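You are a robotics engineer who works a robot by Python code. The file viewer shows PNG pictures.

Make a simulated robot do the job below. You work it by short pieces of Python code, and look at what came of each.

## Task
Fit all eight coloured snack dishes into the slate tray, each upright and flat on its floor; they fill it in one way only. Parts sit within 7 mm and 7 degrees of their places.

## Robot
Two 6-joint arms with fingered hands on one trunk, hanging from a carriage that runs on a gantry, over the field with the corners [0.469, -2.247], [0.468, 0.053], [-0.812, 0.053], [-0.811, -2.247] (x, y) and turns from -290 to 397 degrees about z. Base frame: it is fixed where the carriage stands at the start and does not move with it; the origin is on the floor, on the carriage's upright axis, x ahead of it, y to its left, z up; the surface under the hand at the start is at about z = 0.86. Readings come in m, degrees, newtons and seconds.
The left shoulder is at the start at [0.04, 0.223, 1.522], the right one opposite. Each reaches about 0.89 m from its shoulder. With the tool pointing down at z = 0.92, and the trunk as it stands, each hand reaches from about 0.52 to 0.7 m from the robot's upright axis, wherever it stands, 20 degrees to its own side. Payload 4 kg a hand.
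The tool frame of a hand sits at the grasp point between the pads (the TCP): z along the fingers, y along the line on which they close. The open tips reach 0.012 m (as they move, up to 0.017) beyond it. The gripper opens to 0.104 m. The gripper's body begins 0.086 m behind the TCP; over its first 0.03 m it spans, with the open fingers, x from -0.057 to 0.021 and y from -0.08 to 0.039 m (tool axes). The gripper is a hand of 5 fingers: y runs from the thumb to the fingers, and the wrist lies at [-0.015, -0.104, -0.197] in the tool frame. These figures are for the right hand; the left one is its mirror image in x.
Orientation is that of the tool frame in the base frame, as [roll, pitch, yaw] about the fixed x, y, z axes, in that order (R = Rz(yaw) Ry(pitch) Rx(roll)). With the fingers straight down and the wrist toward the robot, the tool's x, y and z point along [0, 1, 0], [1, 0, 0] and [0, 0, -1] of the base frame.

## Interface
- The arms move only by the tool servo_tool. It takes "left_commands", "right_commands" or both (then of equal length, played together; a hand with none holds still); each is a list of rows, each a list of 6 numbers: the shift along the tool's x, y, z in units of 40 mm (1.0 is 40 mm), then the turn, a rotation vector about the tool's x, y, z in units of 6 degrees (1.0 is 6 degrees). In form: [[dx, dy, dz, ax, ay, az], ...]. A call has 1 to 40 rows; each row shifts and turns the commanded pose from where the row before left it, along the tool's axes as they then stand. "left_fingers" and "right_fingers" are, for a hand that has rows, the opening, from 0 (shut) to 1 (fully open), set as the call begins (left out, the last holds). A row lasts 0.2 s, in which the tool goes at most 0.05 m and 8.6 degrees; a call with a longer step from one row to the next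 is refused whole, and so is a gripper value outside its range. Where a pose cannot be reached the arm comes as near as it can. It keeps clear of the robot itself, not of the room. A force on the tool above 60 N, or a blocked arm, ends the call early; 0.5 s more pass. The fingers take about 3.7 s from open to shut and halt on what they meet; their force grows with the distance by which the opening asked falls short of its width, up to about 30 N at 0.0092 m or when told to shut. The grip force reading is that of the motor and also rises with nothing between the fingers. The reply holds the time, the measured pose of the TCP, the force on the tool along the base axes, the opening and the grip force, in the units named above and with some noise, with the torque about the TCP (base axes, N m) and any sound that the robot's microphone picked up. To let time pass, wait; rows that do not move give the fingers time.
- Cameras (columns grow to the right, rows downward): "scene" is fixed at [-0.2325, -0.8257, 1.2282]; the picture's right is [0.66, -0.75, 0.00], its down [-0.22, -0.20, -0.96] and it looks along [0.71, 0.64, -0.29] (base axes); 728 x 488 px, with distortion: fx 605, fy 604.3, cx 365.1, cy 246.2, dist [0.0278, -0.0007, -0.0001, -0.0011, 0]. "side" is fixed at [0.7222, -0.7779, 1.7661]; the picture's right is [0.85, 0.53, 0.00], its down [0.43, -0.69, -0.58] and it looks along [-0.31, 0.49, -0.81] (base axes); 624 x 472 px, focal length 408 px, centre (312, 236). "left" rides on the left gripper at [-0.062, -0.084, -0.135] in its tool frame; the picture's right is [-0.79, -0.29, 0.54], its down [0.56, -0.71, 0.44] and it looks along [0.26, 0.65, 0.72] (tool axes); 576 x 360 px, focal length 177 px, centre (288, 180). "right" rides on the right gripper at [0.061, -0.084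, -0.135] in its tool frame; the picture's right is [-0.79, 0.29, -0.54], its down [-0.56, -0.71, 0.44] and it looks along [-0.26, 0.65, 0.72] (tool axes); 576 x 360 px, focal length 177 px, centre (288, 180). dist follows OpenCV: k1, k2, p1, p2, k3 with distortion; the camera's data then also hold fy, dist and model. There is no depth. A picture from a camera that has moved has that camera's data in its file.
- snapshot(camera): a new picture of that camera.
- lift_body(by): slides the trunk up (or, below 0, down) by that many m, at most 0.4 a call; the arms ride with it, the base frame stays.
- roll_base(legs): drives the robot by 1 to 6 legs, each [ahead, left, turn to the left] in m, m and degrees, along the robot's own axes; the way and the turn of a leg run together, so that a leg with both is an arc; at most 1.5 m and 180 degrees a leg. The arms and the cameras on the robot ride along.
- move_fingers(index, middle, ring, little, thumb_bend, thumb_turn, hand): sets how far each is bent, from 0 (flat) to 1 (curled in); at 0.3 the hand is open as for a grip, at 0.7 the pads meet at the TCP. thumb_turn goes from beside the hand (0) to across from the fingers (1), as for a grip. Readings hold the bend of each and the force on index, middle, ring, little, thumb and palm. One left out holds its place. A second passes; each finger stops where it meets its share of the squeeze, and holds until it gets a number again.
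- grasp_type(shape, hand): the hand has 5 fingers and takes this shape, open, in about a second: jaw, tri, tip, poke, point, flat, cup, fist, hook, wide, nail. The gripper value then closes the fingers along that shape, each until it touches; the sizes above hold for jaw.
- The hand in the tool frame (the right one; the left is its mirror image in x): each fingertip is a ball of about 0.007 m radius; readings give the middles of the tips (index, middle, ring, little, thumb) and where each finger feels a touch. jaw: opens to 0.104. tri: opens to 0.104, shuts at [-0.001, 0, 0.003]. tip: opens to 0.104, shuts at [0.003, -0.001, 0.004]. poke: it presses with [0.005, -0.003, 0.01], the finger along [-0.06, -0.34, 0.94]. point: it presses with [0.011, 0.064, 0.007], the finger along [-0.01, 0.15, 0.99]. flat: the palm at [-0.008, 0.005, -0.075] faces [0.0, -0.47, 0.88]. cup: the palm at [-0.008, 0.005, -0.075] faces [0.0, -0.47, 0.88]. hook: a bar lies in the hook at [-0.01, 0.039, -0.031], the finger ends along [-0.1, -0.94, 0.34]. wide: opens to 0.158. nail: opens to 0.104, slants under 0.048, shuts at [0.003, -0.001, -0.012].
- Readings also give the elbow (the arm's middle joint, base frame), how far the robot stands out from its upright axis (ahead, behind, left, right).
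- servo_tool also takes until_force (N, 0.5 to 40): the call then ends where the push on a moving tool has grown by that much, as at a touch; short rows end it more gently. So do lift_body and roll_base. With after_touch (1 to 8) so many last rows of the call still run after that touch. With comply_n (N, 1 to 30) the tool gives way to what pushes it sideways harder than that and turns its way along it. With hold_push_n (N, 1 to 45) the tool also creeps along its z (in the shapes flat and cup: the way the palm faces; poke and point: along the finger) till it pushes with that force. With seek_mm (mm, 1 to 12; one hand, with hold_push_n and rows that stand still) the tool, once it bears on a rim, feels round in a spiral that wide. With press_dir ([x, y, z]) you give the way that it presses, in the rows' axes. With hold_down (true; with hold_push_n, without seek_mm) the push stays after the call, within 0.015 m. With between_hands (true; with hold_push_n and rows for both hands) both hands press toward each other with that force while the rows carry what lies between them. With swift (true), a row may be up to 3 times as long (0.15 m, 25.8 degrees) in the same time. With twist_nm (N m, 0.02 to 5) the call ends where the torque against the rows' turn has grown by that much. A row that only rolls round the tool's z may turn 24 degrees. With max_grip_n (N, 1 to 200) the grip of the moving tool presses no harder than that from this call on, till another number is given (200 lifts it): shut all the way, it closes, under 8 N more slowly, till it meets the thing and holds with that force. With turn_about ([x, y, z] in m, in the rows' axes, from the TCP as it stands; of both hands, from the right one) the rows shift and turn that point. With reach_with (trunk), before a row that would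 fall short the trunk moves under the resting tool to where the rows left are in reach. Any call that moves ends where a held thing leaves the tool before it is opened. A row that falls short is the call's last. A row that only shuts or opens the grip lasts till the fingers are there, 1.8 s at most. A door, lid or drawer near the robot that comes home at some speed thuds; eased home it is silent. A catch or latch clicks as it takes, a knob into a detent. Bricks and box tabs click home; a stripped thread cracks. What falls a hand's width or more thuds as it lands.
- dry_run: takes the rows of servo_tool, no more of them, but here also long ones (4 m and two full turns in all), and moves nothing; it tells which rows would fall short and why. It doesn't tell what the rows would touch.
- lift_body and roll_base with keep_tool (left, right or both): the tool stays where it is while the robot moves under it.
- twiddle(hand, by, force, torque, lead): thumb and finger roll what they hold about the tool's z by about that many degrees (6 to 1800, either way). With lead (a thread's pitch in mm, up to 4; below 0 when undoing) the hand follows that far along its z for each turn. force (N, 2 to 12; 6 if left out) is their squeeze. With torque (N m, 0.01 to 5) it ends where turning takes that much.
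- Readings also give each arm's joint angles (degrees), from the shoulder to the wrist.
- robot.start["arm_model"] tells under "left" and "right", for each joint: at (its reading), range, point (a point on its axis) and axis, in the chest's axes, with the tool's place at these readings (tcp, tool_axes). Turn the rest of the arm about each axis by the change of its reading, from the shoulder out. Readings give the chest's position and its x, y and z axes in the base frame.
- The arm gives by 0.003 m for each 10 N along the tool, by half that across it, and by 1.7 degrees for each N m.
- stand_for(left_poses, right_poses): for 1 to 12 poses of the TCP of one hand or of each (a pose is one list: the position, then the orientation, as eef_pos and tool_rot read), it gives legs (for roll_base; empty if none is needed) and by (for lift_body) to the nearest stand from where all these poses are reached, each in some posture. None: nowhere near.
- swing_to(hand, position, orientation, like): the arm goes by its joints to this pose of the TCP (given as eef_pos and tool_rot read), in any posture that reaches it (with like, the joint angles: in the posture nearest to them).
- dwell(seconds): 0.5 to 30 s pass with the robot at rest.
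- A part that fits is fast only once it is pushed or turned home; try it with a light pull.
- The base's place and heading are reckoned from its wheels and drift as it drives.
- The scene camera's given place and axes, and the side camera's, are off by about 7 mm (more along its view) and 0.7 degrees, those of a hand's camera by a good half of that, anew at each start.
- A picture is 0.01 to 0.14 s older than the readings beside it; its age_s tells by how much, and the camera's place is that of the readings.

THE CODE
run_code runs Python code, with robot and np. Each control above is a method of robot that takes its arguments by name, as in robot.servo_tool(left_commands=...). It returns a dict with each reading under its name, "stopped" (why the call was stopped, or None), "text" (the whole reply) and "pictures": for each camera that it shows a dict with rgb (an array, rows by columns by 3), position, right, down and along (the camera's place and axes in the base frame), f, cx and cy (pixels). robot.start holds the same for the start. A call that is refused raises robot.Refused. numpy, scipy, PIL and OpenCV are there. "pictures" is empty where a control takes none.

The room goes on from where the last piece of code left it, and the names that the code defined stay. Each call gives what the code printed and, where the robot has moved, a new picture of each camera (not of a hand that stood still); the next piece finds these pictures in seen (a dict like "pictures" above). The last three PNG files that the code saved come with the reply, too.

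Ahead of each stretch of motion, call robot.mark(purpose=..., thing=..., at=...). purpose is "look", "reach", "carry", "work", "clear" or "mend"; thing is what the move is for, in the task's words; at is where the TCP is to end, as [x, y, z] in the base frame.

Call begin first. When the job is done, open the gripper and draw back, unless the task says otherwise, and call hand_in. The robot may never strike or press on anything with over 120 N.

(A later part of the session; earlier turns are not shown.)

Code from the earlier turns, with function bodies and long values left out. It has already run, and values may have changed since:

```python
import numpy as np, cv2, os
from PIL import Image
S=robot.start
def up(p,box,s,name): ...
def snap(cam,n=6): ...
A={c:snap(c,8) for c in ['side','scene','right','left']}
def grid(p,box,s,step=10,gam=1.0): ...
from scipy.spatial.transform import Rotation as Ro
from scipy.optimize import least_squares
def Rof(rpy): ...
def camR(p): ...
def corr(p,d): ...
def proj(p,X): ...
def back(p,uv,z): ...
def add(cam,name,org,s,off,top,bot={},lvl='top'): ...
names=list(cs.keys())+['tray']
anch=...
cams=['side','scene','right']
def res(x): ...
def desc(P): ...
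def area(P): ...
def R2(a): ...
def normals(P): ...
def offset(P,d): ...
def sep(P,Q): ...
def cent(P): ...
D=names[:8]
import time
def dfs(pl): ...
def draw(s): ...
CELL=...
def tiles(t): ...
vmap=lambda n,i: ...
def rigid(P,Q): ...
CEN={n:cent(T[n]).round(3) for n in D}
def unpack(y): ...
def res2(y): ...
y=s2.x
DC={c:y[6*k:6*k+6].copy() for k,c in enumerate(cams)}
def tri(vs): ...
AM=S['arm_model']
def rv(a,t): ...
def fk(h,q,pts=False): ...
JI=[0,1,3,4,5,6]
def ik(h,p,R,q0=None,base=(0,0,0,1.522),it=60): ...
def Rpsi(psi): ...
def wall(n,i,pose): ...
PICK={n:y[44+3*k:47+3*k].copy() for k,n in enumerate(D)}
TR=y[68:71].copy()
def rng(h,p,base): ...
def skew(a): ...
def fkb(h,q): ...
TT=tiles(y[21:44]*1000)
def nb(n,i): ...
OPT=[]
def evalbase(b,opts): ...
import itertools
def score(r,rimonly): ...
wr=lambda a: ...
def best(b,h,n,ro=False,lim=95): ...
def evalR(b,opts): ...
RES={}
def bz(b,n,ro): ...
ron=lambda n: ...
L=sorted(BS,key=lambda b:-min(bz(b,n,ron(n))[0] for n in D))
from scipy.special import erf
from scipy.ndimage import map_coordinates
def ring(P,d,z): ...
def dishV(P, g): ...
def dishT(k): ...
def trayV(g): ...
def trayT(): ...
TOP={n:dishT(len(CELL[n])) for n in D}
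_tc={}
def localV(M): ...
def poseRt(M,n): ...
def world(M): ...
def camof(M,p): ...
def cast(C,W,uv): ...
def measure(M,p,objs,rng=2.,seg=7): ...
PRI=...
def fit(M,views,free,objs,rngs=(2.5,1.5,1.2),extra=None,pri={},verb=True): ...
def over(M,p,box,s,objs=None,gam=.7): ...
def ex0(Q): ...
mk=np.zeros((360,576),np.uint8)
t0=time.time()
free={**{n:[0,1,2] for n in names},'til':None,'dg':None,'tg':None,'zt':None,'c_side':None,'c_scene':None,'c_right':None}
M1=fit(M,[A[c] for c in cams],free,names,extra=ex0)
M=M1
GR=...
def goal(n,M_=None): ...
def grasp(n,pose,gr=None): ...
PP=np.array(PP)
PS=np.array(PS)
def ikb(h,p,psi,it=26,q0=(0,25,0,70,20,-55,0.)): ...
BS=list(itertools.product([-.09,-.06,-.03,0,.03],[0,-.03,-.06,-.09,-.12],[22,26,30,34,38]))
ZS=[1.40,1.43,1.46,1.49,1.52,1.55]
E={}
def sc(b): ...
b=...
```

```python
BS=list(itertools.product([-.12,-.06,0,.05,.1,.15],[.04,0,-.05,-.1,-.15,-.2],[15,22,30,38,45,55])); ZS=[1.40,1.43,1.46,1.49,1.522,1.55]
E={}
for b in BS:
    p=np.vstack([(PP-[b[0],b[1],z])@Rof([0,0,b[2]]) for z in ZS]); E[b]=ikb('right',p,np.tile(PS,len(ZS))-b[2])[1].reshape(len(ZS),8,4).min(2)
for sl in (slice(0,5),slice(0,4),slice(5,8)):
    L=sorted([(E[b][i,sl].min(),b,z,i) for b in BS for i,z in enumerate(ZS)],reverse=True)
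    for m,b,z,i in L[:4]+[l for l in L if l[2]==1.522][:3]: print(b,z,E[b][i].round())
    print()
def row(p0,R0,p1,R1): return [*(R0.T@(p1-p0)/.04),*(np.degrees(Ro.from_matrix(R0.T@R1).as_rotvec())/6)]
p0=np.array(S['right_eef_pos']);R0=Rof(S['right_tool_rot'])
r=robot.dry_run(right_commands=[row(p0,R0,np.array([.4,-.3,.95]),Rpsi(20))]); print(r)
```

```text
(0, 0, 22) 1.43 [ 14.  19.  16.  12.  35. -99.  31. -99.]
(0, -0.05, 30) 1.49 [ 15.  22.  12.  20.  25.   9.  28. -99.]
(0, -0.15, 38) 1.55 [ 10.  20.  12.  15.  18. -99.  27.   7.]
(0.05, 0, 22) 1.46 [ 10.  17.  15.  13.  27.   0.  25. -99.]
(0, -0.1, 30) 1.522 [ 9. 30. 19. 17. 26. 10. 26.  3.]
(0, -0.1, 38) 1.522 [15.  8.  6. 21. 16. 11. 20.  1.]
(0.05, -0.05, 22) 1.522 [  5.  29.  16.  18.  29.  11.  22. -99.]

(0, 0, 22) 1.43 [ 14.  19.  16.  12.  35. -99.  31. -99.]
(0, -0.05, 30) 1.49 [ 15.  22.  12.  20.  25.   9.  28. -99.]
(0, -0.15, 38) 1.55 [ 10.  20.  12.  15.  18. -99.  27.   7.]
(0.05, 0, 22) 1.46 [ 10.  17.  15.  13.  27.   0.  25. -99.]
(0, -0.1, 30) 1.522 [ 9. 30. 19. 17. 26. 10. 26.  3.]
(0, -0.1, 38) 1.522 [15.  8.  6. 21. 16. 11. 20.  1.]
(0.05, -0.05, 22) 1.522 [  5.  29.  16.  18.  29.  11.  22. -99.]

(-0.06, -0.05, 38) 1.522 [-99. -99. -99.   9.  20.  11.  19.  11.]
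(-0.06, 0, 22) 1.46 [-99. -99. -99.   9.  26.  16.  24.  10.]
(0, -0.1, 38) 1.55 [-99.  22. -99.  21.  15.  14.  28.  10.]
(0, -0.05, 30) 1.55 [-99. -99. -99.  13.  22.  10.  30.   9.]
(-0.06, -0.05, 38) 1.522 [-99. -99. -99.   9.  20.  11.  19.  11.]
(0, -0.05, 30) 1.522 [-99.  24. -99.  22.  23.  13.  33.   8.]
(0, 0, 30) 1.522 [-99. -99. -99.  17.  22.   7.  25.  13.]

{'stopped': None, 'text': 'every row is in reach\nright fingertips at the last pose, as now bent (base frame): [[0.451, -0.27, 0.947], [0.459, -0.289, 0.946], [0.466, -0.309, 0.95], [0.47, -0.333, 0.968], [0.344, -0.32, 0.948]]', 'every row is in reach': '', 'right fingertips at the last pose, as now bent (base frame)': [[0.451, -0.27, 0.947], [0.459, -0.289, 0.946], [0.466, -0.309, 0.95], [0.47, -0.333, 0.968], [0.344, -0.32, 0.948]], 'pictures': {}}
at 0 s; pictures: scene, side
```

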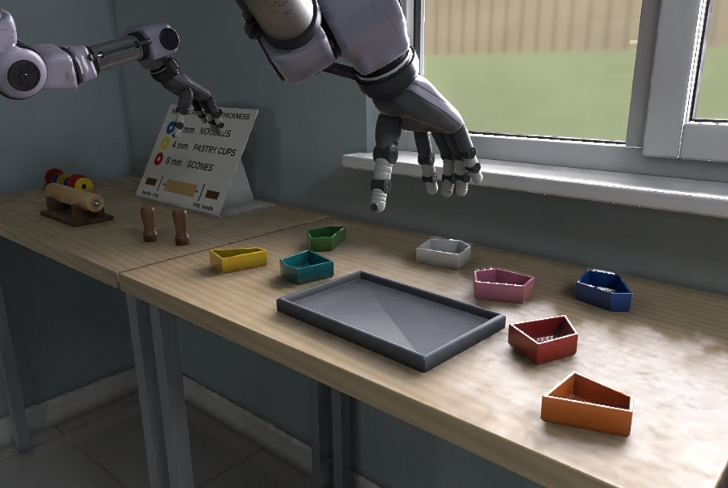

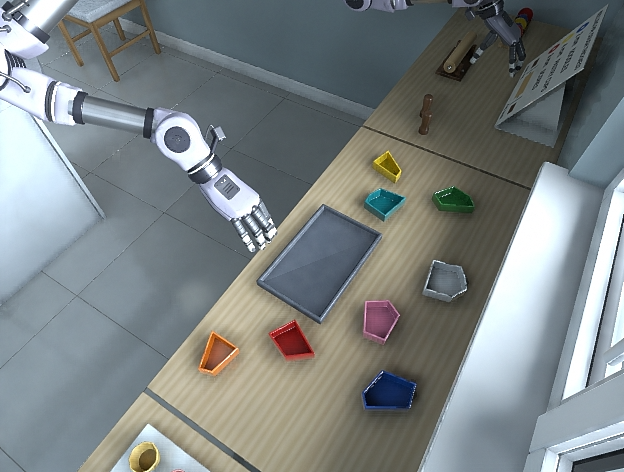

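```python
def dry(b,seq):
    Rb=Rof([0,0,b[2]]); p,R=p0,R0; rows=[]
    for q,ps in seq:
        q=(np.array(q)-[b[0],b[1],b[3]-1.522])@Rb; R1=Rpsi(ps-b[2]); rows.append(row(p,R,q,R1)); p,R=q,R1
    return robot.dry_run(right_commands=rows)['text'].split('right fingertips')[0]
b=(0,-.09,33,1.522)
q,mg,P=ikb('right',(PP-[b[0],b[1],b[3]])@Rof([0,0,b[2]]),PS-b[2])
for k,n in enumerate(GR):
    i=4*k; seq=[((.5,-.3,1.0),20)]+[(PP[j],PS[j]) for j in(i+1,i,i+1,i+3,i+2,i+3)]
    print(n,dry(b,seq)); print(q[i:i+4].round())
```

```text
blue every row is in reach

[[ 13.  36.   0.  31.  26. -20.  25.]
 [ -2.  43.   0.  57.  22. -33.  42.]
 [-16.  -8.   0.  85. -47. -55.  78.]
 [-18. -10.   0.  99. -44. -63.  68.]]
red every row is in reach

[[-22.  53.   0.  58. 119. -44. -95.]
 [-38.  66.   0.  73. 135. -34. -93.]
 [-18.  12.   0. 100.  45. -61. -63.]
 [-21.  15.   0. 113.  43. -67. -54.]]
orange right hand would fall short: row 2, 3, 5, 6, 7 (row 2: the arm can't take that pose from this posture; short by 0.234 m and 51.0 degrees; another posture of the arm reaches the last pose; with reach_with the robot looks for a place from which the rows are in reach)

[[ -26.   53.    0.   37.  127.  -69. -137.]
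 [ -50.   66.    0.   58.  149.  -58. -136.]
 [ -16.   12.    0.   86.  -19.  -43.   53.]
 [ -19.   14.    0.  100.  -14.  -54.   49.]]
grey every row is in reach

[[ 17.  14.   0.  48.  -2. -32.  27.]
 [ 12.  17.   0.  67.   1. -46.  27.]
 [-38.  -0.   0.  99. -38. -35.  63.]
 [-42.  -2.   0. 113. -32. -43.  52.]]
pink every row is in reach

[[-11.  37.   0.  71.  47. -27.  -9.]
 [-20.  44.   0.  85.  41. -30.   8.]
 [-13.  42.   0.  76.  86. -66. -98.]
 [-22.  53.   0.  90.  93. -61. -89.]]
green every row is in reach

[[ 28.  -2.   0.  41.  13. -34. -24.]
 [ 23.  -3.   0.  61.   9. -49. -20.]
 [-45.  12.   0.  98. -37. -30.  75.]
 [-51.  14.   0. 112. -30. -39.  69.]]
teal every row is in reach

[[  -2.    7.    0.   85.   37.  -58.  -54.]
 [  -5.    9.    0.   98.   35.  -67.  -47.]
 [ -22.   51.    0.   70.  105.  -54. -100.]
 [ -36.   65.    0.   84.  119.  -44.  -96.]]
yellow right hand would fall short: row 2, 3, 4, 5 (row 2: the arm would meet the robot's body; short by 0.062 m and 9.0 degrees; another posture of the arm reaches the last pose; with reach_with the robot looks for a place from which the rows are in reach)

[[   5.  -14.    0.   75.   13.  -53.  -49.]
 [   3.  -17.    0.   88.    9.  -64.  -47.]
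 [ -42.   54.    0.   87.  111.  -38. -100.]
 [ -57.   73.    0.   97.  140.  -25. -111.]]
at 0 s; pictures: scene, side
```

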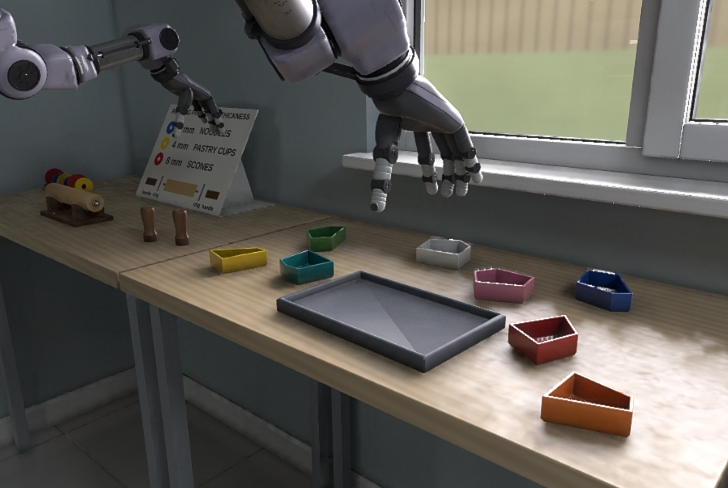

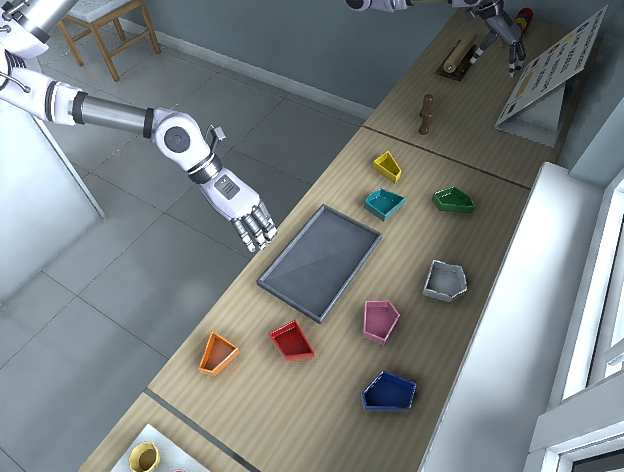

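```python
GR['orange']=(3,180); GR['red']=(3,180)
def state(n=6):
    rs=[robot.snapshot(camera='right') for i in range(n)]
    return rs
r=robot.snapshot(camera='right'); print([k for k in r if k!='pictures']); print(r['text'][:400])
def path(start,wps,v=.04,w=7.,rad=.03,ramp=3):
    # start, wps: (pos, R); corners rounded, eased at both ends
    P=[np.array(start[0],float)]+[np.array(a[0],float) for a in wps]; Rs=[start[1]]+[a[1] for a in wps]
    X=np.array([np.r_[p,Ro.from_matrix(R@Rs[len(Rs)//2].T).as_rotvec()*v/np.radians(w)] for p,R in zip(P,Rs)])
    pts=[X[0]]
    for i in range(1,len(X)-1):
        a,b=X[i-1]-X[i],X[i+1]-X[i]; la,lb=np.linalg.norm(a),np.linalg.norm(b)
        A_,B_=X[i]+a/la*min(rad,la*.45),X[i]+b/lb*min(rad,lb*.45)
        pts+=[(1-t)**2*A_+2*t*(1-t)*X[i]+t*t*B_ for t in np.linspace(0,1,12)]
    pts=np.array(pts+[X[-1]]); d=np.diff(pts,axis=0); s=np.r_[0,np.cumsum(np.maximum(np.linalg.norm(d[:,:3],axis=1),np.linalg.norm(d[:,3:],axis=1)))]
    N=1
    while True:
        k=np.arange(N); pr=np.minimum(1,np.minimum(k+1,N-k)/(ramp+1))
        if pr.sum()*v>=s[-1]: break
        N+=1
    ss=np.cumsum(pr)/pr.sum()*s[-1]; Q=np.array([np.interp(ss,s,pts[:,j]) for j in range(6)]).T
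    rows=[];p,R=P[0],Rs[0]
    for q in Q:
        R1=Ro.from_rotvec(q[3:]/v*np.radians(w)).as_matrix()@Rs[len(Rs)//2]; rows.append([float(z) for z in row(p,R,q[:3],R1)]); p,R=q[:3],R1
    return rows
n='orange';a=grasp(n,PICK[n]); b=grasp(n,goal(n)); print(a,b)
print(dry((0,0,0,1.522),[([*a[0],.94],a[1]),([*a[0],.882],a[1]),([*a[0],.95],a[1]),([*b[0],.95],b[1]),([*b[0],.888],b[1])]))
print(ikb('right',np.array([[*a[0],.882],[*b[0],.888]])-[0,0,1.522],np.array([a[1],b[1]]))[0].round())
```

```text
['stopped', 'text', 'taken']
taken
(array([ 0.3478, -0.6234]), np.float64(20.560634512561137), (np.float64(0.040663095486480796), np.float64(0.08513308479888351), np.float64(0.040663095486480796), np.float64(0.024359026979638924))) (array([ 0.4827, -0.2089]), np.float64(-70.32095824408651), (np.float64(0.040663095486480796), np.float64(0.08513308479888351), np.float64(0.040663095486480796), np.float64(0.024359026979638924)))
right hand would fall short: row 4, 5 (row 4: the arm would meet the robot's body; short by 0.062 m and 13.0 degrees; another posture of the arm reaches the last pose; with reach_with the robot looks for a place from which the rows are in reach)

[[ 17.  43.   0.  24.  94. -52. -93.]
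 [ 14. -15.   0.  50. -58. -65.  99.]]
at 0 s; pictures: scene, side
```

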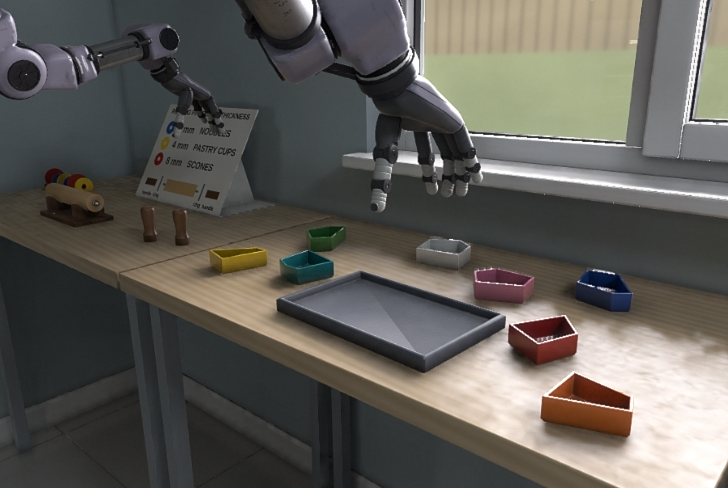

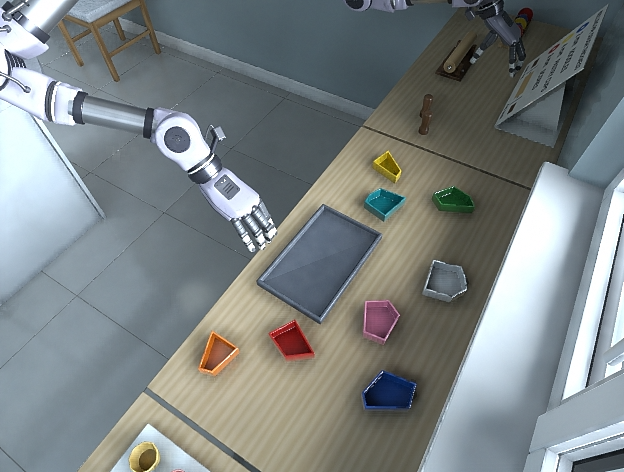

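```python
OP=[]
for n in D:
    for i,L in enumerate(desc(TT[n])[0]):
        for fl in (0,180):
            a=grasp(n,PICK[n],(i,fl)); b=grasp(n,goal(n),(i,fl))
            if L<40 or not(-110<a[1]<125 and -110<b[1]<125): continue
            OP.append((n,i,fl,nb(n,i),np.array([[*a[0],.882],[*a[0],.945],[*(a[0]+b[0])/2,.945],[*b[0],.945],[*b[0],.888]]),np.array([a[1],a[1],(a[1]+b[1])/2,b[1],b[1]])))
print(len(OP)); PA=np.vstack([o[4] for o in OP]); SA=np.concatenate([o[5] for o in OP])
def mgn(q,mg): return np.minimum(mg,np.minimum(q[:,1]+10+3,-q[:,5]-12))
t0=time.time(); E={}
for b in itertools.product([-.06,0,.05,.1,.15],[.04,0,-.05,-.1,-.15],[0,8,15,22,30,38,46],[1.40,1.44,1.48,1.522,1.56]):
    q,mg,P=ikb('right',(PA-[b[0],b[1],b[3]])@Rof([0,0,b[2]]),SA-b[2]); E[b]=mgn(q,mg).reshape(-1,5).min(1)
print(time.time()-t0)
def be(b,n): return max((E[b][k],k) for k,o in enumerate(OP) if o[0]==n)
for grp in (['orange','blue','red','pink'],['orange','blue','red','pink','grey'],['orange','red','pink'],['grey','green','teal','yellow'],['green','teal','yellow'],['yellow']):
    print(grp)
    for b in sorted(E,key=lambda b:-min(be(b,n)[0] for n in grp))[:5]: print('  ',b,[(int(m),*OP[k][:4],int(OP[k][5][0]),int(OP[k][5][-1])) for n in grp for m,k in [be(b,n)]])
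print([robot.snapshot(camera='right')['pictures']['right']['position'] for i in range(4)])
```

```text
37
15.435362577438354
['orange', 'blue', 'red', 'pink']
   (0, -0.1, 30, 1.522) [(0, 'orange', 0, 0, 'rim', 88, -2), (0, 'blue', 4, 180, 'red', -14, -25), (24, 'red', 2, 180, 'grey', 67, 94), (18, 'pink', 4, 180, 'teal', 24, 104)]
   (0, -0.05, 22, 1.48) [(0, 'orange', 0, 0, 'rim', 88, -2), (-2, 'blue', 4, 180, 'red', -14, -25), (22, 'red', 0, 0, 'rim', 60, 87), (27, 'pink', 4, 180, 'teal', 24, 104)]
   (0.05, -0.1, 30, 1.56) [(0, 'orange', 0, 0, 'rim', 88, -2), (-3, 'blue', 4, 180, 'red', -14, -25), (19, 'red', 2, 180, 'grey', 67, 94), (12, 'pink', 4, 180, 'teal', 24, 104)]
   (0.05, -0.15, 38, 1.56) [(-4, 'orange', 0, 0, 'rim', 88, -2), (-4, 'blue', 4, 180, 'red', -14, -25), (11, 'red', 2, 180, 'grey', 67, 94), (22, 'pink', 3, 0, 'rim', -82, -2)]
   (0.05, -0.05, 22, 1.522) [(2, 'orange', 0, 0, 'rim', 88, -2), (-4, 'blue', 4, 180, 'red', -14, -25), (18, 'red', 0, 0, 'rim', 60, 87), (21, 'pink', 4, 180, 'teal', 24, 104)]
['orange', 'blue', 'red', 'pink', 'grey']
   (0, -0.1, 30, 1.522) [(0, 'orange', 0, 0, 'rim', 88, -2), (0, 'blue', 4, 180, 'red', -14, -25), (24, 'red', 2, 180, 'grey', 67, 94), (18, 'pink', 4, 180, 'teal', 24, 104), (7, 'grey', 5, 180, 'rim', 7, -2)]
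   (0, -0.05, 22, 1.48) [(0, 'orange', 0, 0, 'rim', 88, -2), (-2, 'blue', 4, 180, 'red', -14, -25), (22, 'red', 0, 0, 'rim', 60, 87), (27, 'pink', 4, 180, 'teal', 24, 104), (12, 'grey', 5, 180, 'rim', 7, -2)]
   (0.05, -0.1, 30, 1.56) [(0, 'orange', 0, 0, 'rim', 88, -2), (-3, 'blue', 4, 180, 'red', -14, -25), (19, 'red', 2, 180, 'grey', 67, 94), (12, 'pink', 4, 180, 'teal', 24, 104), (4, 'grey', 5, 180, 'rim', 7, -2)]
   (0.05, -0.15, 38, 1.56) [(-4, 'orange', 0, 0, 'rim', 88, -2), (-4, 'blue', 4, 180, 'red', -14, -25), (11, 'red', 2, 180, 'grey', 67, 94), (22, 'pink', 3, 0, 'rim', -82, -2), (0, 'grey', 5, 180, 'rim', 7, -2)]
   (0.05, -0.05, 22, 1.522) [(2, 'orange', 0, 0, 'rim', 88, -2), (-4, 'blue', 4, 180, 'red', -14, -25), (18, 'red', 0, 0, 'rim', 60, 87), (21, 'pink', 4, 180, 'teal', 24, 104), (8, 'grey', 5, 180, 'rim', 7, -2)]
['orange', 'red', 'pink']
   (-0.06, -0.1, 22, 1.44) [(17, 'orange', 0, 0, 'rim', 88, -2), (25, 'red', 2, 180, 'grey', 67, 94), (27, 'pink', 2, 0, 'orange', -1, 77)]
   (-0.06, -0.1, 22, 1.48) [(16, 'orange', 0, 0, 'rim', 88, -2), (17, 'red', 0, 0, 'rim', 60, 87), (25, 'pink', 4, 180, 'teal', 24, 104)]
   (-0.06, -0.05, 15, 1.4) [(17, 'orange', 0, 0, 'rim', 88, -2), (16, 'red', 2, 180, 'grey', 67, 94), (25, 'pink', 2, 0, 'orange', -1, 77)]
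   (-0.06, -0.05, 15, 1.44) [(16, 'orange', 0, 0, 'rim', 88, -2), (17, 'red', 0, 0, 'rim', 60, 87), (19, 'pink', 0, 180, 'green', -56, 22)]
   (-0.06, -0.15, 30, 1.522) [(15, 'orange', 0, 0, 'rim', 88, -2), (20, 'red', 2, 180, 'grey', 67, 94), (21, 'pink', 4, 180, 'teal', 24, 104)]
['grey', 'green', 'teal', 'yellow']
   (-0.06, 0, 30, 1.48) [(16, 'grey', 5, 180, 'rim', 7, -2), (7, 'green', 3, 180, 'rim', 49, -2), (24, 'teal', 0, 0, 'pink', 93, 104), (9, 'yellow', 2, 180, 'rim', 74, 87)]
   (0, -0.05, 38, 1.56) [(9, 'grey', 5, 180, 'rim', 7, -2), (9, 'green', 3, 180, 'rim', 49, -2), (22, 'teal', 0, 0, 'pink', 93, 104), (6, 'yellow', 2, 180, 'rim', 74, 87)]
   (0, 0, 38, 1.56) [(8, 'grey', 5, 180, 'rim', 7, -2), (5, 'green', 3, 180, 'rim', 49, -2), (26, 'teal', 0, 0, 'pink', 93, 104), (12, 'yellow', 2, 180, 'rim', 74, 87)]
   (-0.06, -0.05, 38, 1.522) [(5, 'grey', 5, 180, 'rim', 7, -2), (10, 'green', 3, 180, 'rim', 49, -2), (26, 'teal', 0, 0, 'pink', 93, 104), (11, 'yellow', 2, 180, 'rim', 74, 87)]
   (0, -0.1, 46, 1.56) [(11, 'grey', 5, 180, 'rim', 7, -2), (9, 'green', 3, 180, 'rim', 49, -2), (24, 'teal', 0, 0, 'pink', 93, 104), (5, 'yellow', 2, 180, 'rim', 74, 87)]
['green', 'teal', 'yellow']
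   (-0.06, -0.05, 38, 1.522) [(10, 'green', 3, 180, 'rim', 49, -2), (26, 'teal', 0, 0, 'pink', 93, 104), (11, 'yellow', 2, 180, 'rim', 74, 87)]
   (-0.06, 0, 30, 1.48) [(7, 'green', 3, 180, 'rim', 49, -2), (24, 'teal', 0, 0, 'pink', 93, 104), (9, 'yellow', 2, 180, 'rim', 74, 87)]
   (0.05, 0.04, 38, 1.56) [(6, 'green', 4, 180, 'grey', -35, -87), (26, 'teal', 0, 0, 'pink', 93, 104), (10, 'yellow', 2, 180, 'rim', 74, 87)]
   (-0.06, 0.04, 30, 1.522) [(6, 'green', 3, 180, 'rim', 49, -2), (10, 'teal', 2, 0, 'rim', -103, -92), (14, 'yellow', 2, 180, 'rim', 74, 87)]
   (0, -0.05, 38, 1.56) [(9, 'green', 3, 180, 'rim', 49, -2), (22, 'teal', 0, 0, 'pink', 93, 104), (6, 'yellow', 2, 180, 'rim', 74, 87)]
['yellow']
   (-0.06, 0.04, 30, 1.48) [(14, 'yellow', 2, 180, 'rim', 74, 87)]
   (-0.06, 0.04, 30, 1.522) [(14, 'yellow', 2, 180, 'rim', 74, 87)]
   (-0.06, 0.04, 38, 1.522) [(14, 'yellow', 2, 180, 'rim', 74, 87)]
   (-0.06, -0.1, 46, 1.56) [(13, 'yellow', 2, 180, 'rim', 74, 87)]
   (-0.06, 0, 38, 1.522) [(12, 'yellow', 2, 180, 'rim', 74, 87)]
[array([ 0.2449, -0.3398,  1.2234]), array([ 0.2449, -0.3398,  1.2234]), array([ 0.2449, -0.3398,  1.2234]), array([ 0.2449, -0.3398,  1.2234])]
at 0 s; pictures: none, as the robot has not moved
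```

```python
t0=time.time(); E={}
for b in itertools.product([-.1,-.05,0,.05,.1,.15,.2],[.04,0,-.05,-.1,-.15,-.2,-.25],[15,22,30,38,46,54,62],[1.44,1.48,1.522,1.56]):
    q,mg,P=ikb('right',(PA-[b[0],b[1],b[3]])@Rof([0,0,b[2]]),SA-b[2]); E[b]=mgn(q,mg).reshape(-1,5).min(1)
print(time.time()-t0)
KB=list(E); EM=np.array([[be(b,n)[0] for n in D] for b in KB])
for j,n in enumerate(D):
    print(n,[(KB[i],int(EM[i,j]),OP[be(KB[i],n)[1]][1:4]) for i in np.argsort(-EM[:,j])[:3]])
SC=np.maximum(EM[:,None],EM[None]).min(2)+.02*np.minimum(np.maximum(EM[:,None],EM[None]),20).sum(2); SC=np.triu(SC)
for f in np.argsort(-SC.ravel())[:8]:
    i,j=divmod(f,len(KB)); print(KB[i],KB[j]); print('   ',[(n,int(EM[i,k]),int(EM[j,k]),OP[be(KB[i if EM[i,k]>EM[j,k] else j],n)[1]][1:4]) for k,n in enumerate(D)])
```

```text
24.301137924194336
yellow [((-0.1, 0, 38, 1.522), 20, (2, 180, 'rim')), ((-0.1, 0.04, 30, 1.48), 17, (2, 180, 'rim')), ((-0.1, -0.1, 46, 1.56), 17, (2, 180, 'rim'))]
teal [((-0.1, 0, 38, 1.44), 36, (0, 0, 'pink')), ((-0.05, 0, 30, 1.44), 32, (2, 180, 'rim')), ((-0.1, -0.1, 46, 1.522), 31, (0, 0, 'pink'))]
green [((0, -0.05, 54, 1.522), 15, (4, 180, 'grey')), ((-0.05, 0, 46, 1.48), 15, (4, 180, 'grey')), ((-0.05, -0.25, 54, 1.44), 15, (3, 180, 'rim'))]
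grey [((0, 0, 22, 1.48), 22, (5, 180, 'rim')), ((0.1, 0.04, 22, 1.48), 21, (3, 0, 'pink')), ((0, -0.15, 54, 1.48), 21, (3, 0, 'pink'))]
pink [((0, -0.2, 30, 1.44), 35, (4, 180, 'teal')), ((-0.05, -0.2, 30, 1.44), 33, (4, 180, 'teal')), ((-0.05, -0.15, 30, 1.44), 33, (2, 0, 'orange'))]
red [((-0.1, -0.15, 30, 1.44), 31, (2, 180, 'grey')), ((-0.1, -0.1, 30, 1.44), 29, (0, 0, 'rim')), ((-0.1, 0.04, 30, 1.44), 28, (1, 0, 'blue'))]
orange [((-0.1, -0.1, 22, 1.44), 18, (0, 0, 'rim')), ((-0.1, -0.15, 30, 1.48), 17, (0, 0, 'rim')), ((-0.1, -0.25, 38, 1.522), 17, (0, 0, 'rim'))]
blue [((0.1, -0.2, 46, 1.48), 19, (0, 0, 'rim')), ((0.05, -0.25, 46, 1.44), 19, (0, 0, 'rim')), ((0.15, -0.25, 46, 1.48), 18, (2, 180, 'orange'))]
(-0.1, -0.15, 38, 1.522) (-0.1, -0.2, 54, 1.44)
    [('yellow', 5, -99, (2, 180, 'rim')), ('teal', 23, -99, (2, 180, 'rim')), ('green', -99, 9, (3, 180, 'rim')), ('grey', -99, 18, (5, 180, 'rim')), ('pink', 17, 20, (3, 0, 'rim')), ('red', 17, -99, (0, 0, 'rim')), ('orange', 2, -99, (0, 0, 'rim')), ('blue', -99, 16, (4, 180, 'red'))]
(-0.1, -0.15, 38, 1.522) (-0.1, -0.15, 46, 1.44)
    [('yellow', 5, -99, (2, 180, 'rim')), ('teal', 23, 19, (2, 180, 'rim')), ('green', -99, 10, (3, 180, 'rim')), ('grey', -99, 18, (5, 180, 'rim')), ('pink', 17, 14, (4, 180, 'teal')), ('red', 17, -99, (0, 0, 'rim')), ('orange', 2, -99, (0, 0, 'rim')), ('blue', -99, 17, (4, 180, 'red'))]
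(-0.1, -0.15, 38, 1.522) (-0.05, -0.1, 38, 1.48)
    [('yellow', 5, -99, (2, 180, 'rim')), ('teal', 23, 22, (2, 180, 'rim')), ('green', -99, 12, (3, 180, 'rim')), ('grey', -99, 18, (5, 180, 'rim')), ('pink', 17, 18, (2, 0, 'orange')), ('red', 17, 10, (0, 0, 'rim')), ('orange', 2, -99, (0, 0, 'rim')), ('blue', -99, 10, (4, 180, 'red'))]
(-0.1, -0.2, 38, 1.522) (-0.1, -0.2, 54, 1.44)
    [('yellow', 2, -99, (2, 180, 'rim')), ('teal', 18, -99, (2, 180, 'rim')), ('green', -99, 9, (3, 180, 'rim')), ('grey', -99, 18, (5, 180, 'rim')), ('pink', 17, 20, (3, 0, 'rim')), ('red', 22, -99, (2, 180, 'grey')), ('orange', 12, -99, (0, 0, 'rim')), ('blue', -99, 16, (4, 180, 'red'))]
(-0.1, -0.15, 46, 1.44) (-0.1, -0.2, 38, 1.522)
    [('yellow', -99, 2, (2, 180, 'rim')), ('teal', 19, 18, (0, 0, 'pink')), ('green', 10, -99, (3, 180, 'rim')), ('grey', 18, -99, (5, 180, 'rim')), ('pink', 14, 17, (4, 180, 'teal')), ('red', -99, 22, (2, 180, 'grey')), ('orange', -99, 12, (0, 0, 'rim')), ('blue', 17, -99, (4, 180, 'red'))]
(-0.1, -0.15, 38, 1.522) (-0.05, -0.15, 46, 1.48)
    [('yellow', 5, -99, (2, 180, 'rim')), ('teal', 23, 19, (2, 180, 'rim')), ('green', -99, 11, (3, 180, 'rim')), ('grey', -99, 15, (5, 180, 'rim')), ('pink', 17, 24, (3, 0, 'rim')), ('red', 17, 1, (0, 0, 'rim')), ('orange', 2, -99, (0, 0, 'rim')), ('blue', -99, 11, (4, 180, 'red'))]
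(-0.1, -0.15, 38, 1.522) (-0.05, -0.2, 54, 1.48)
    [('yellow', 5, -99, (2, 180, 'rim')), ('teal', 23, 6, (2, 180, 'rim')), ('green', -99, 11, (3, 180, 'rim')), ('grey', -99, 12, (5, 180, 'rim')), ('pink', 17, 21, (3, 0, 'rim')), ('red', 17, -99, (0, 0, 'rim')), ('orange', 2, -99, (0, 0, 'rim')), ('blue', -99, 13, (4, 180, 'red'))]
(-0.1, -0.15, 38, 1.522) (0.1, -0.2, 46, 1.48)
    [('yellow', 5, -99, (2, 180, 'rim')), ('teal', 23, 1, (2, 180, 'rim')), ('green', -99, 7, (0, 0, 'pink')), ('grey', -99, 12, (0, 0, 'red')), ('pink', 17, 17, (2, 0, 'orange')), ('red', 17, -99, (0, 0, 'rim')), ('orange', 2, -99, (0, 0, 'rim')), ('blue', -99, 19, (0, 0, 'rim'))]
at 0 s; pictures: none, as the robot has not moved
```

```python
for grp in (['orange'],['blue','red','grey','pink'],['blue','red','grey','pink','green'],['green','teal','yellow']):
    print(grp)
    for b in sorted([b for b in E if b[3]==1.522],key=lambda b:-min(be(b,n)[0] for n in grp))[:4]: print('  ',b,[(int(m),*OP[k][:4]) for n in grp for m,k in [be(b,n)]])
GR={'orange':(0,0),'blue':(4,180),'red':(0,0),'grey':(5,180),'pink':(4,180),'green':(3,180),'teal':(2,180),'yellow':(2,180)}
def test(b,ns):
    seq=[((.45,-.3,1.0),30)]
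    for n in ns:
        a=grasp(n,PICK[n]); c=grasp(n,goal(n))
        s=[([*a[0],.94],a[1]),([*a[0],.882],a[1]),([*a[0],.945],a[1]),([*c[0],.945],c[1]),([*c[0],.888],c[1]),([*c[0],.94],c[1])]; seq+=s
        q=ikb('right',(np.array([z[0] for z in s])-[b[0],b[1],b[3]])@Rof([0,0,b[2]]),np.array([z[1] for z in s])-b[2])[0].round().astype(int)
        print(n,*q[[1,2,3,4]][:,JI])
    print(b,dry(b,seq))
test((-.06,-.15,28,1.522),['orange'])
test((0,-.12,38,1.522),['blue','red','grey','pink','green','teal'])
test((-.06,-.02,36,1.522),['green','teal','yellow'])
```

```text
['orange']
   (-0.1, -0.25, 38, 1.522) [(17, 'orange', 0, 0, 'rim')]
   (-0.1, -0.2, 30, 1.522) [(14, 'orange', 0, 0, 'rim')]
   (-0.05, -0.15, 30, 1.522) [(14, 'orange', 0, 0, 'rim')]
   (0, -0.1, 22, 1.522) [(14, 'orange', 0, 0, 'rim')]
['blue', 'red', 'grey', 'pink']
   (-0.05, -0.2, 54, 1.522) [(6, 'blue', 4, 180, 'red'), (9, 'red', 1, 0, 'blue'), (12, 'grey', 5, 180, 'rim'), (15, 'pink', 3, 0, 'rim')]
   (-0.05, -0.25, 54, 1.522) [(8, 'blue', 4, 180, 'red'), (7, 'red', 1, 0, 'blue'), (6, 'grey', 5, 180, 'rim'), (18, 'pink', 0, 180, 'green')]
   (0.1, 0.04, 22, 1.522) [(6, 'blue', 4, 180, 'red'), (9, 'red', 0, 0, 'rim'), (13, 'grey', 3, 0, 'pink'), (14, 'pink', 2, 0, 'orange')]
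   (0.05, 0, 30, 1.522) [(6, 'blue', 4, 180, 'red'), (9, 'red', 1, 0, 'blue'), (10, 'grey', 5, 180, 'rim'), (16, 'pink', 3, 0, 'rim')]
['blue', 'red', 'grey', 'pink', 'green']
   (0, -0.1, 38, 1.522) [(5, 'blue', 4, 180, 'red'), (7, 'red', 0, 0, 'rim'), (12, 'grey', 5, 180, 'rim'), (19, 'pink', 3, 0, 'rim'), (11, 'green', 3, 180, 'rim')]
   (0, -0.15, 46, 1.522) [(5, 'blue', 4, 180, 'red'), (4, 'red', 1, 0, 'blue'), (7, 'grey', 5, 180, 'rim'), (26, 'pink', 3, 0, 'rim'), (10, 'green', 3, 180, 'rim')]
   (0, -0.2, 54, 1.522) [(6, 'blue', 4, 180, 'red'), (4, 'red', 1, 0, 'blue'), (4, 'grey', 5, 180, 'rim'), (23, 'pink', 3, 0, 'rim'), (11, 'green', 3, 180, 'rim')]
   (0, -0.1, 46, 1.522) [(2, 'blue', 4, 180, 'red'), (5, 'red', 1, 0, 'blue'), (14, 'grey', 5, 180, 'rim'), (21, 'pink', 3, 0, 'rim'), (4, 'green', 3, 180, 'rim')]
['green', 'teal', 'yellow']
   (-0.05, -0.05, 38, 1.522) [(10, 'green', 3, 180, 'rim'), (26, 'teal', 0, 0, 'pink'), (10, 'yellow', 2, 180, 'rim')]
   (-0.05, 0, 30, 1.522) [(7, 'green', 3, 180, 'rim'), (21, 'teal', 0, 0, 'pink'), (8, 'yellow', 2, 180, 'rim')]
   (-0.05, 0.04, 30, 1.522) [(6, 'green', 3, 180, 'rim'), (9, 'teal', 2, 0, 'rim'), (14, 'yellow', 2, 180, 'rim')]
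   (0, 0, 30, 1.522) [(7, 'green', 3, 180, 'rim'), (23, 'teal', 2, 180, 'rim'), (4, 'yellow', 2, 180, 'rim')]
orange [ -15   51   50  109  -66 -119] [ -33   64   69  125  -56 -113] [  0   4  84 -19 -54  39] [  3   3  70 -23 -42  44]
(-0.06, -0.15, 28, 1.522) every row is in reach

blue [  2  37  40  18 -21  43] [-12  46  63  18 -32  56] [-18 -10  98 -46 -65  73] [-16  -8  85 -48 -58  82]
red [-31  54  63 128 -36 -96] [ -48   70   75  154  -27 -104] [-23  15 113  41 -64 -50] [-20  12 101  43 -58 -58]
grey [ 14  16  51  -5 -33  35] [  9  19  70  -1 -47  33] [-43  -4 112 -37 -44  58] [-39  -2  98 -43 -36  69]
pink [-17  37  73  39 -23   4] [-27  46  87  31 -25  23] [-29  56  93  97 -52 -87] [-20  44  80  89 -59 -95]
green [ 28  -1  41  11 -33 -18] [ 22  -1  62   8 -48 -14] [-52  10 112 -35 -39  74] [-46   9  98 -42 -32  81]
teal [ -4   8  86  36 -55 -50] [ -7  10 100  33 -64 -42] [-44  67  87 128 -35 -99] [-30  53  75 111 -46 -99]
Traceback (most recent call last):
  File "code19", line 15, in <module>
    test((0,-.12,38,1.522),['blue','red','grey','pink','green','teal'])
    ~~~~^^^^^^^^^^^^^^^^^^^^^^^^^^^^^^^^^^^^^^^^^^^^^^^^^^^^^^^^^^^^^^^
  File "code19", line 13, in test
    print(b,dry(b,seq))
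            ~~~^^^^^^^
  File "code15", line 6, in dry
    return robot.dry_run(right_commands=rows)['text'].split('right fingertips')[0]
           ~~~~~~~~~~~~~^^^^^^^^^^^^^^^^^^^^^
Refused: row 27 goes too far
at 0 s; pictures: scene, side
```

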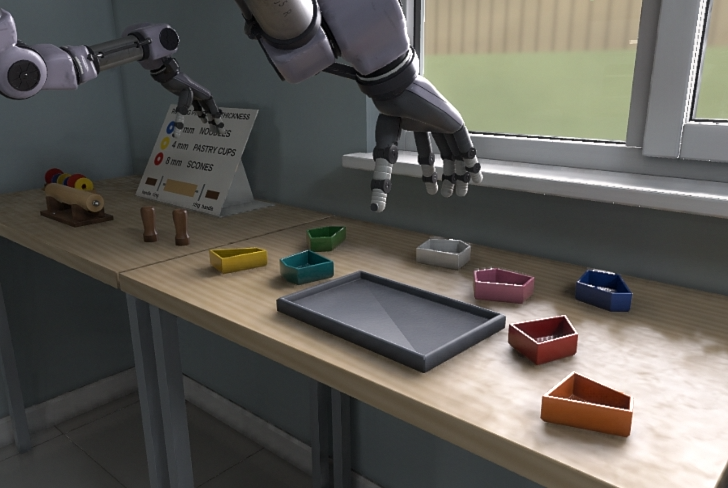

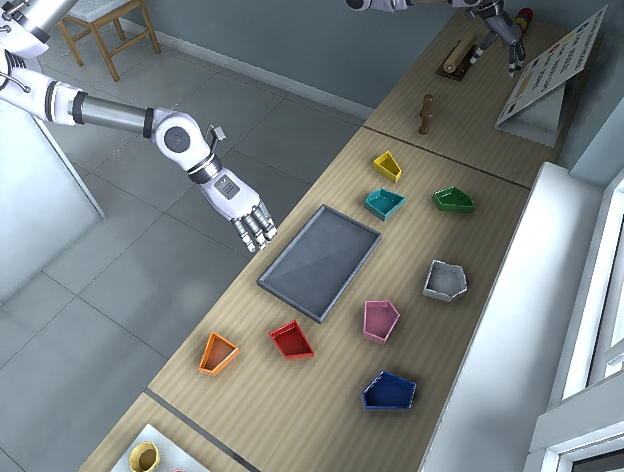

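```python
test((0,-.1,22,1.522),['orange'])
test((0,-.1,37,1.522),['blue','red','grey'])
test((0,-.1,37,1.522),['grey','pink','green'])
test((-.06,-.04,38,1.522),['green','teal','yellow'])
```

```text
orange [ -14   50   48  106  -70 -125] [ -33   64   68  123  -60 -118] [ -7   1  93 -17 -53  32] [ -5   1  79 -21 -42  37]
(0, -0.1, 22, 1.522) every row is in reach

blue [  5  38  36  24 -20  34] [-11  46  61  22 -31  51] [-19  -8  99 -44 -65  72] [-17  -7  86 -46 -57  81]
red [-28  54  58 128 -40 -99] [ -45   69   72  152  -31 -103] [-25  18 114  44 -62 -51] [-21  14 102  45 -57 -59]
grey [ 13  17  51  -2 -33  32] [  8  20  70   1 -46  32] [-44  -1 112 -35 -43  60] [-40   0  98 -42 -35  70]
(0, -0.1, 37, 1.522) right hand would fall short: row 8, 9, 10 (row 8: the arm can't take that pose from this posture; short by 0.059 m and 15.0 degrees; another posture of the arm reaches the last pose; with reach_with the robot looks for a place from which the rows are in reach)

grey [ 13  17  51  -2 -33  32] [  8  20  70   1 -46  32] [-44  -1 112 -35 -43  60] [-40   0  98 -42 -35  70]
pink [-17  38  72  44 -23  -1] [-27  47  86  36 -24  19] [-29  57  91  99 -53 -90] [-19  45  78  91 -61 -98]
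green [ 26   0  45  13 -35 -20] [ 20   0  65  10 -49 -16] [-53  14 111 -34 -38  77] [-47  12  97 -42 -30  83]
(0, -0.1, 37, 1.522) every row is in reach

green [ 32   9  34  30 -33 -34] [ 24  10  59  23 -48 -22] [-56  33 105 -30 -35  95] [-48  26  91 -36 -27  93]
teal [ -2  22  80  53 -53 -55] [ -7  26  94  51 -58 -44] [ -25   62   58  125  -59 -110] [  -1   50   29  107  -70 -122]
yellow [  5   0  77  26 -53 -47] [  2   0  91  23 -64 -41] [ -53   70   76  151  -41 -123] [ -36   56   65  128  -49 -117]
(-0.06, -0.04, 38, 1.522) right hand would fall short: row 1 (row 1: the arm can't take that pose from this posture; short by 0.145 m and 7.0 degrees; another posture of the arm reaches the last pose; with reach_with the robot looks for a place from which the rows are in reach)
at 0 s; pictures: scene, side
```

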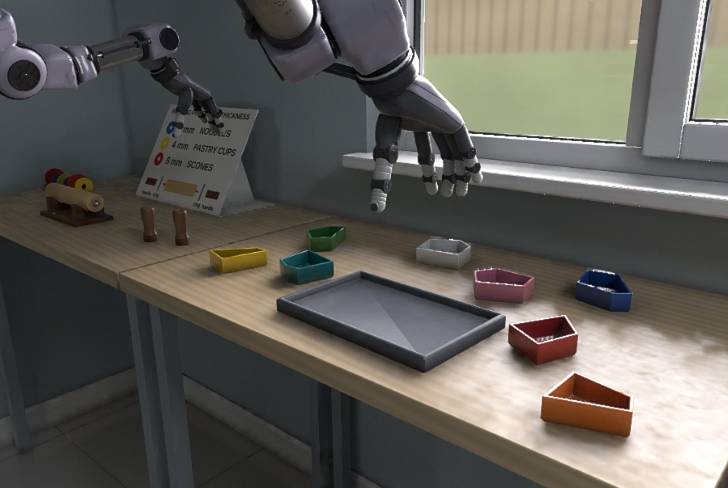

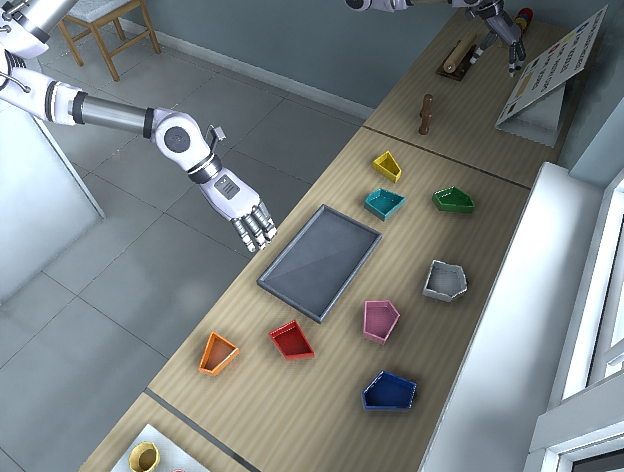

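```python
def show(r):
    for k in ['stopped','time_s','right_eef_pos','right_tool_rot','right_wrist_force','right_ft_torque','right_opening','right_gripper_force','right_finger forces','right_fingertips','right_joint angles','robot x, y, heading','chest position']: print(k,r.get(k),end='; ')
    print(); print({k:v for k,v in r.items() if k not in S})
a=grasp('blue',PICK['blue'])
robot.mark(purpose='reach',thing='blue snack dish',at=[*map(float,a[0]),.884])
th=np.radians(33); leg=R2(-th/2)@np.array([0,-.095])*(th/2)/np.sin(th/2)
r=robot.roll_base(legs=[[float(leg[0]),float(leg[1]),33]]); show(r)
r=robot.grasp_type(shape='tri',hand='right'); show(r); print(r['right_bend'])
B1={c:snap(c,6) for c in cams}; rB1=r
```

```text
stopped None; time_s 2.2; right_eef_pos [0.4929, -0.2536, 1.0883]; right_tool_rot [-180.0, 0.0, 122.8]; right_wrist_force [-0.6, 1.2, 0.4]; right_ft_torque [0.01, 0.01, 0.02]; right_opening 0.1037; right_gripper_force 0.0; right_finger forces [0.1, 0.0, 0.0, 0.1, 0.0, 0.0]; right_fingertips [[0.011, 0.058, 0.0028], [-0.01, 0.0586, 0.004], [-0.0313, 0.0595, 0.0006], [-0.0546, 0.0548, -0.0181], [0.0004, -0.0593, 0.0023]]; right_joint angles [-45.7, 61.8, 0.0, 128.0, 9.8, -41.9, 54.3]; robot x, y, heading [-0.005, -0.0958, 32.8]; chest position [0.0007, -0.0957, 1.5225]; 
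{}
stopped None; time_s 3.1; right_eef_pos [0.4929, -0.2535, 1.0883]; right_tool_rot [-180.0, 0.0, 122.9]; right_wrist_force [0.6, 0.5, -0.3]; right_ft_torque [0.01, 0.0, -0.01]; right_opening 0.1038; right_gripper_force 0.1; right_finger forces [0.1, 0.1, 0.1, 0.1, 0.0, 0.0]; right_fingertips [[0.011, 0.058, 0.0028], [-0.01, 0.0586, 0.004], [-0.0256, -0.0067, -0.0529], [-0.0417, -0.0107, -0.056], [0.0004, -0.0593, 0.0023]]; right_joint angles [-45.7, 61.8, 0.0, 128.0, 9.7, -41.9, 54.3]; robot x, y, heading [-0.005, -0.096, 32.8]; chest position [0.0007, -0.0958, 1.5225]; 
{}
[0.3, 0.3, 0.93, 0.93, 0.3, 0.98]
at 3 s; pictures: scene, right, left, side
```

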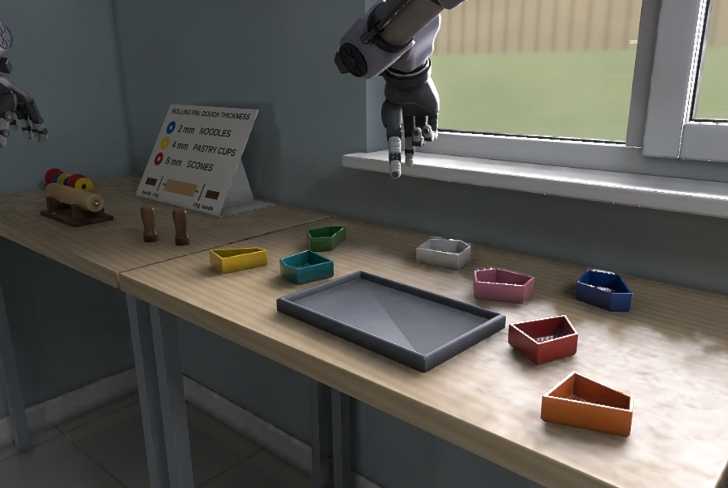

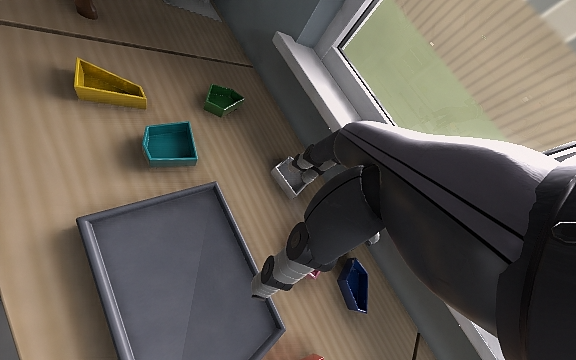

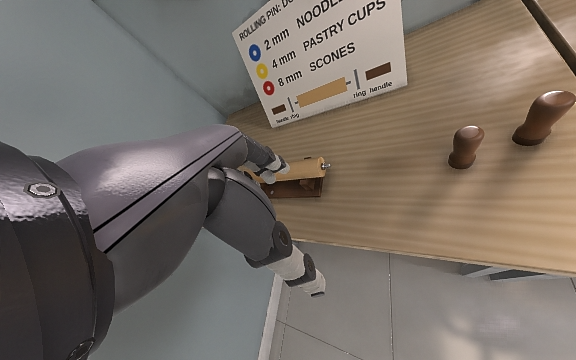

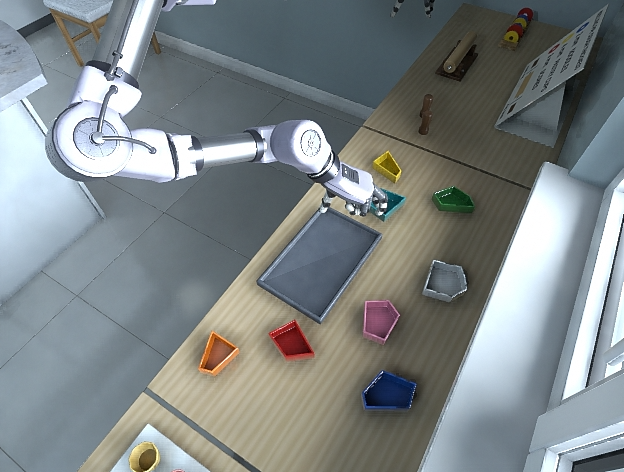

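```python
B1['right']['mask']=mk; B1['right']['base']='b1'; M['b1']=np.zeros(3); PRI['b1']=(np.zeros(3),np.array([.005,.005,.01]))
M2=fit(M,[B1['right']],{'b1':None},names,rngs=(4,2.5,1.5)); print(M2['b1'])
free['b1']=None
M2=fit(M2,[A[c] for c in cams]+[B1['right']],free,names,extra=ex0)
for k in free: print(k,M2[k]*1000)
Image.fromarray(over(M2,B1['right'],(50,40,390,360),4)).save('b.png')
BASE=(.0007,-.0957,32.85,1.5225)
def pmargin(pts,psis,b=None):
    b=b or BASE; q,mg,P=ikb('right',(pts-[b[0],b[1],b[3]])@Rof([0,0,b[2]]),psis-b[2]); return q,mgn(q,mg)
def via(a,pa,c,pc):
    # best mid waypoint between two hover poses
    a,c=np.array(a),np.array(c); t=np.linspace(0,1,13)[1:-1,None]; Cn=[]
    for dx,dy,dp in itertools.product([0,-.03,.03,-.06,.06],[0,-.03,.03,-.06,.06],[0,-10,10,-20,20,-30,30]):
        m=np.r_[(a+c)/2+[dx,dy,0],(pa+pc)/2+dp]
        if not min(pa,pc)-1<=m[3]<=max(pa,pc)+1: continue
        Cn.append((m,np.hypot(dx,dy)*40+abs(dp)*.04,np.where(t<.5,np.r_[a,pa]*(1-2*t)+m*2*t,m*(2-2*t)+np.r_[c,pc]*(2*t-1))))
    X=np.vstack([k[2] for k in Cn]); q,mg=pmargin(X[:,:3],X[:,3]); mg=mg.reshape(len(Cn),-1)
    s=np.minimum(mg.min(1),14)-[k[1] for k in Cn]; i=np.argmax(s); print('via',Cn[i][0],mg[i].round()); return Cn[i][0]
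a=grasp('blue',M2['blue']); print(a)
m=via(r['right_eef_pos'],32.85,[*a[0],.925],a[1])
rows=path((r['right_eef_pos'],Rof(r['right_tool_rot'])),[(m[:3],Rpsi(m[3])),([*a[0],.925],Rpsi(a[1]))],rad=.15)
print(len(rows),robot.dry_run(right_commands=rows)['text'])
```

```text
right {'yellow': (54, 0.08), 'teal': (47, 0.11), 'green': (21, 0.05), 'grey': (15, 0.14), 'blue': (33, 0.31), 'tray': (59, 0.66)}
[-0.0001  0.     -0.0009]
  side {'yellow': (20, 0.12), 'teal': (26, 0.2), 'green': (22, 0.17), 'grey': (26, 0.2), 'pink': (22, 0.15), 'red': (22, 0.3), 'orange': (37, 0.13), 'blue': (18, 0.11), 'tray': (44, 0.72)}
  scene {'yellow': (34, 0.19), 'teal': (29, 0.22), 'green': (13, 0.15), 'grey': (24, 0.11), 'pink': (39, 0.09), 'red': (51, 0.1), 'orange': (62, 0.07), 'blue': (37, 0.15), 'tray': (107, 0.13)}
  right {'yellow': (4, 0.25), 'teal': (52, 0.09), 'green': (16, 0.08), 'grey': (19, 0.09), 'pink': (24, 0.08), 'red': (11, 0.17), 'orange': (13, 0.47), 'blue': (3, 0.07), 'tray': (88, 0.13)}
  right {'yellow': (50, 0.06), 'teal': (45, 0.13), 'green': (16, 0.09), 'grey': (15, 0.14), 'blue': (30, 0.19), 'tray': (52, 0.19)}
yellow [ 443.5569  110.4555 -271.8461    0.        0.        0.    ]
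teal [ 496.8993  -30.1353 -235.5331    0.        0.        0.    ]
green [659.5791  83.7927 853.3888   0.       0.       0.    ]
grey [ 736.3518 -176.4962  125.7166    0.        0.        0.    ]
pink [  641.7621  -356.8857 -1437.5363     0.         0.         0.    ]
red [ 497.9263 -504.3415 -511.0887    0.        0.        0.    ]
orange [ 371.0899 -614.2324 1537.7952    0.        0.        0.    ]
blue [ 732.5277 -492.4119  148.3659    0.        0.        0.    ]
tray [ 436.7639 -273.0884  -48.852     0.        0.        0.    ]
til [ 172.5575  283.5919    8.1101    9.2826  -44.9995    7.9932   87.66    -69.1679  -22.679    70.9913    1.6077 -108.7794    9.4561  -68.4716  -16.0417
  -15.9718   11.8726   20.3691    0.6566   52.4023  -16.3516   79.5518    1.5826]
dg [31.4158  2.9565  3.6421  1.5597]
tg [189.1078 304.7663  16.7883  21.135    6.2846   2.6139   8.6366]
zt [858.7239]
c_side [ 2.6882 -4.8097  3.4651  3.8411 -2.6926 11.2902]
c_scene [ 2.4292 -5.4936  2.6874 10.1035 -1.6951 11.4161]
c_right [-1.4095  2.301   5.3625 -1.497  -1.6854  0.8428]
b1 [ 0.9734 -0.2093  1.1835]
(array([ 0.6959, -0.4829]), np.float64(-13.9896393674519), (np.float64(0.040731078661851904), np.float64(0.06437377082688692), np.float64(0.040731078661851904), np.float64(0.0367240283718241)))
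via [ 0.5944 -0.3682  1.0067  9.4302] [20. 23. 25. 26. 26. 25. 25. 24. 24. 22. 21.]
12 every row is in reach
right fingertips at the last pose, as now bent (base frame): [[0.755, -0.486, 0.922], [0.751, -0.507, 0.921], [0.682, -0.506, 0.978], [0.675, -0.521, 0.982], [0.639, -0.469, 0.923]]
at 3 s; pictures: scene, side, b.png
```

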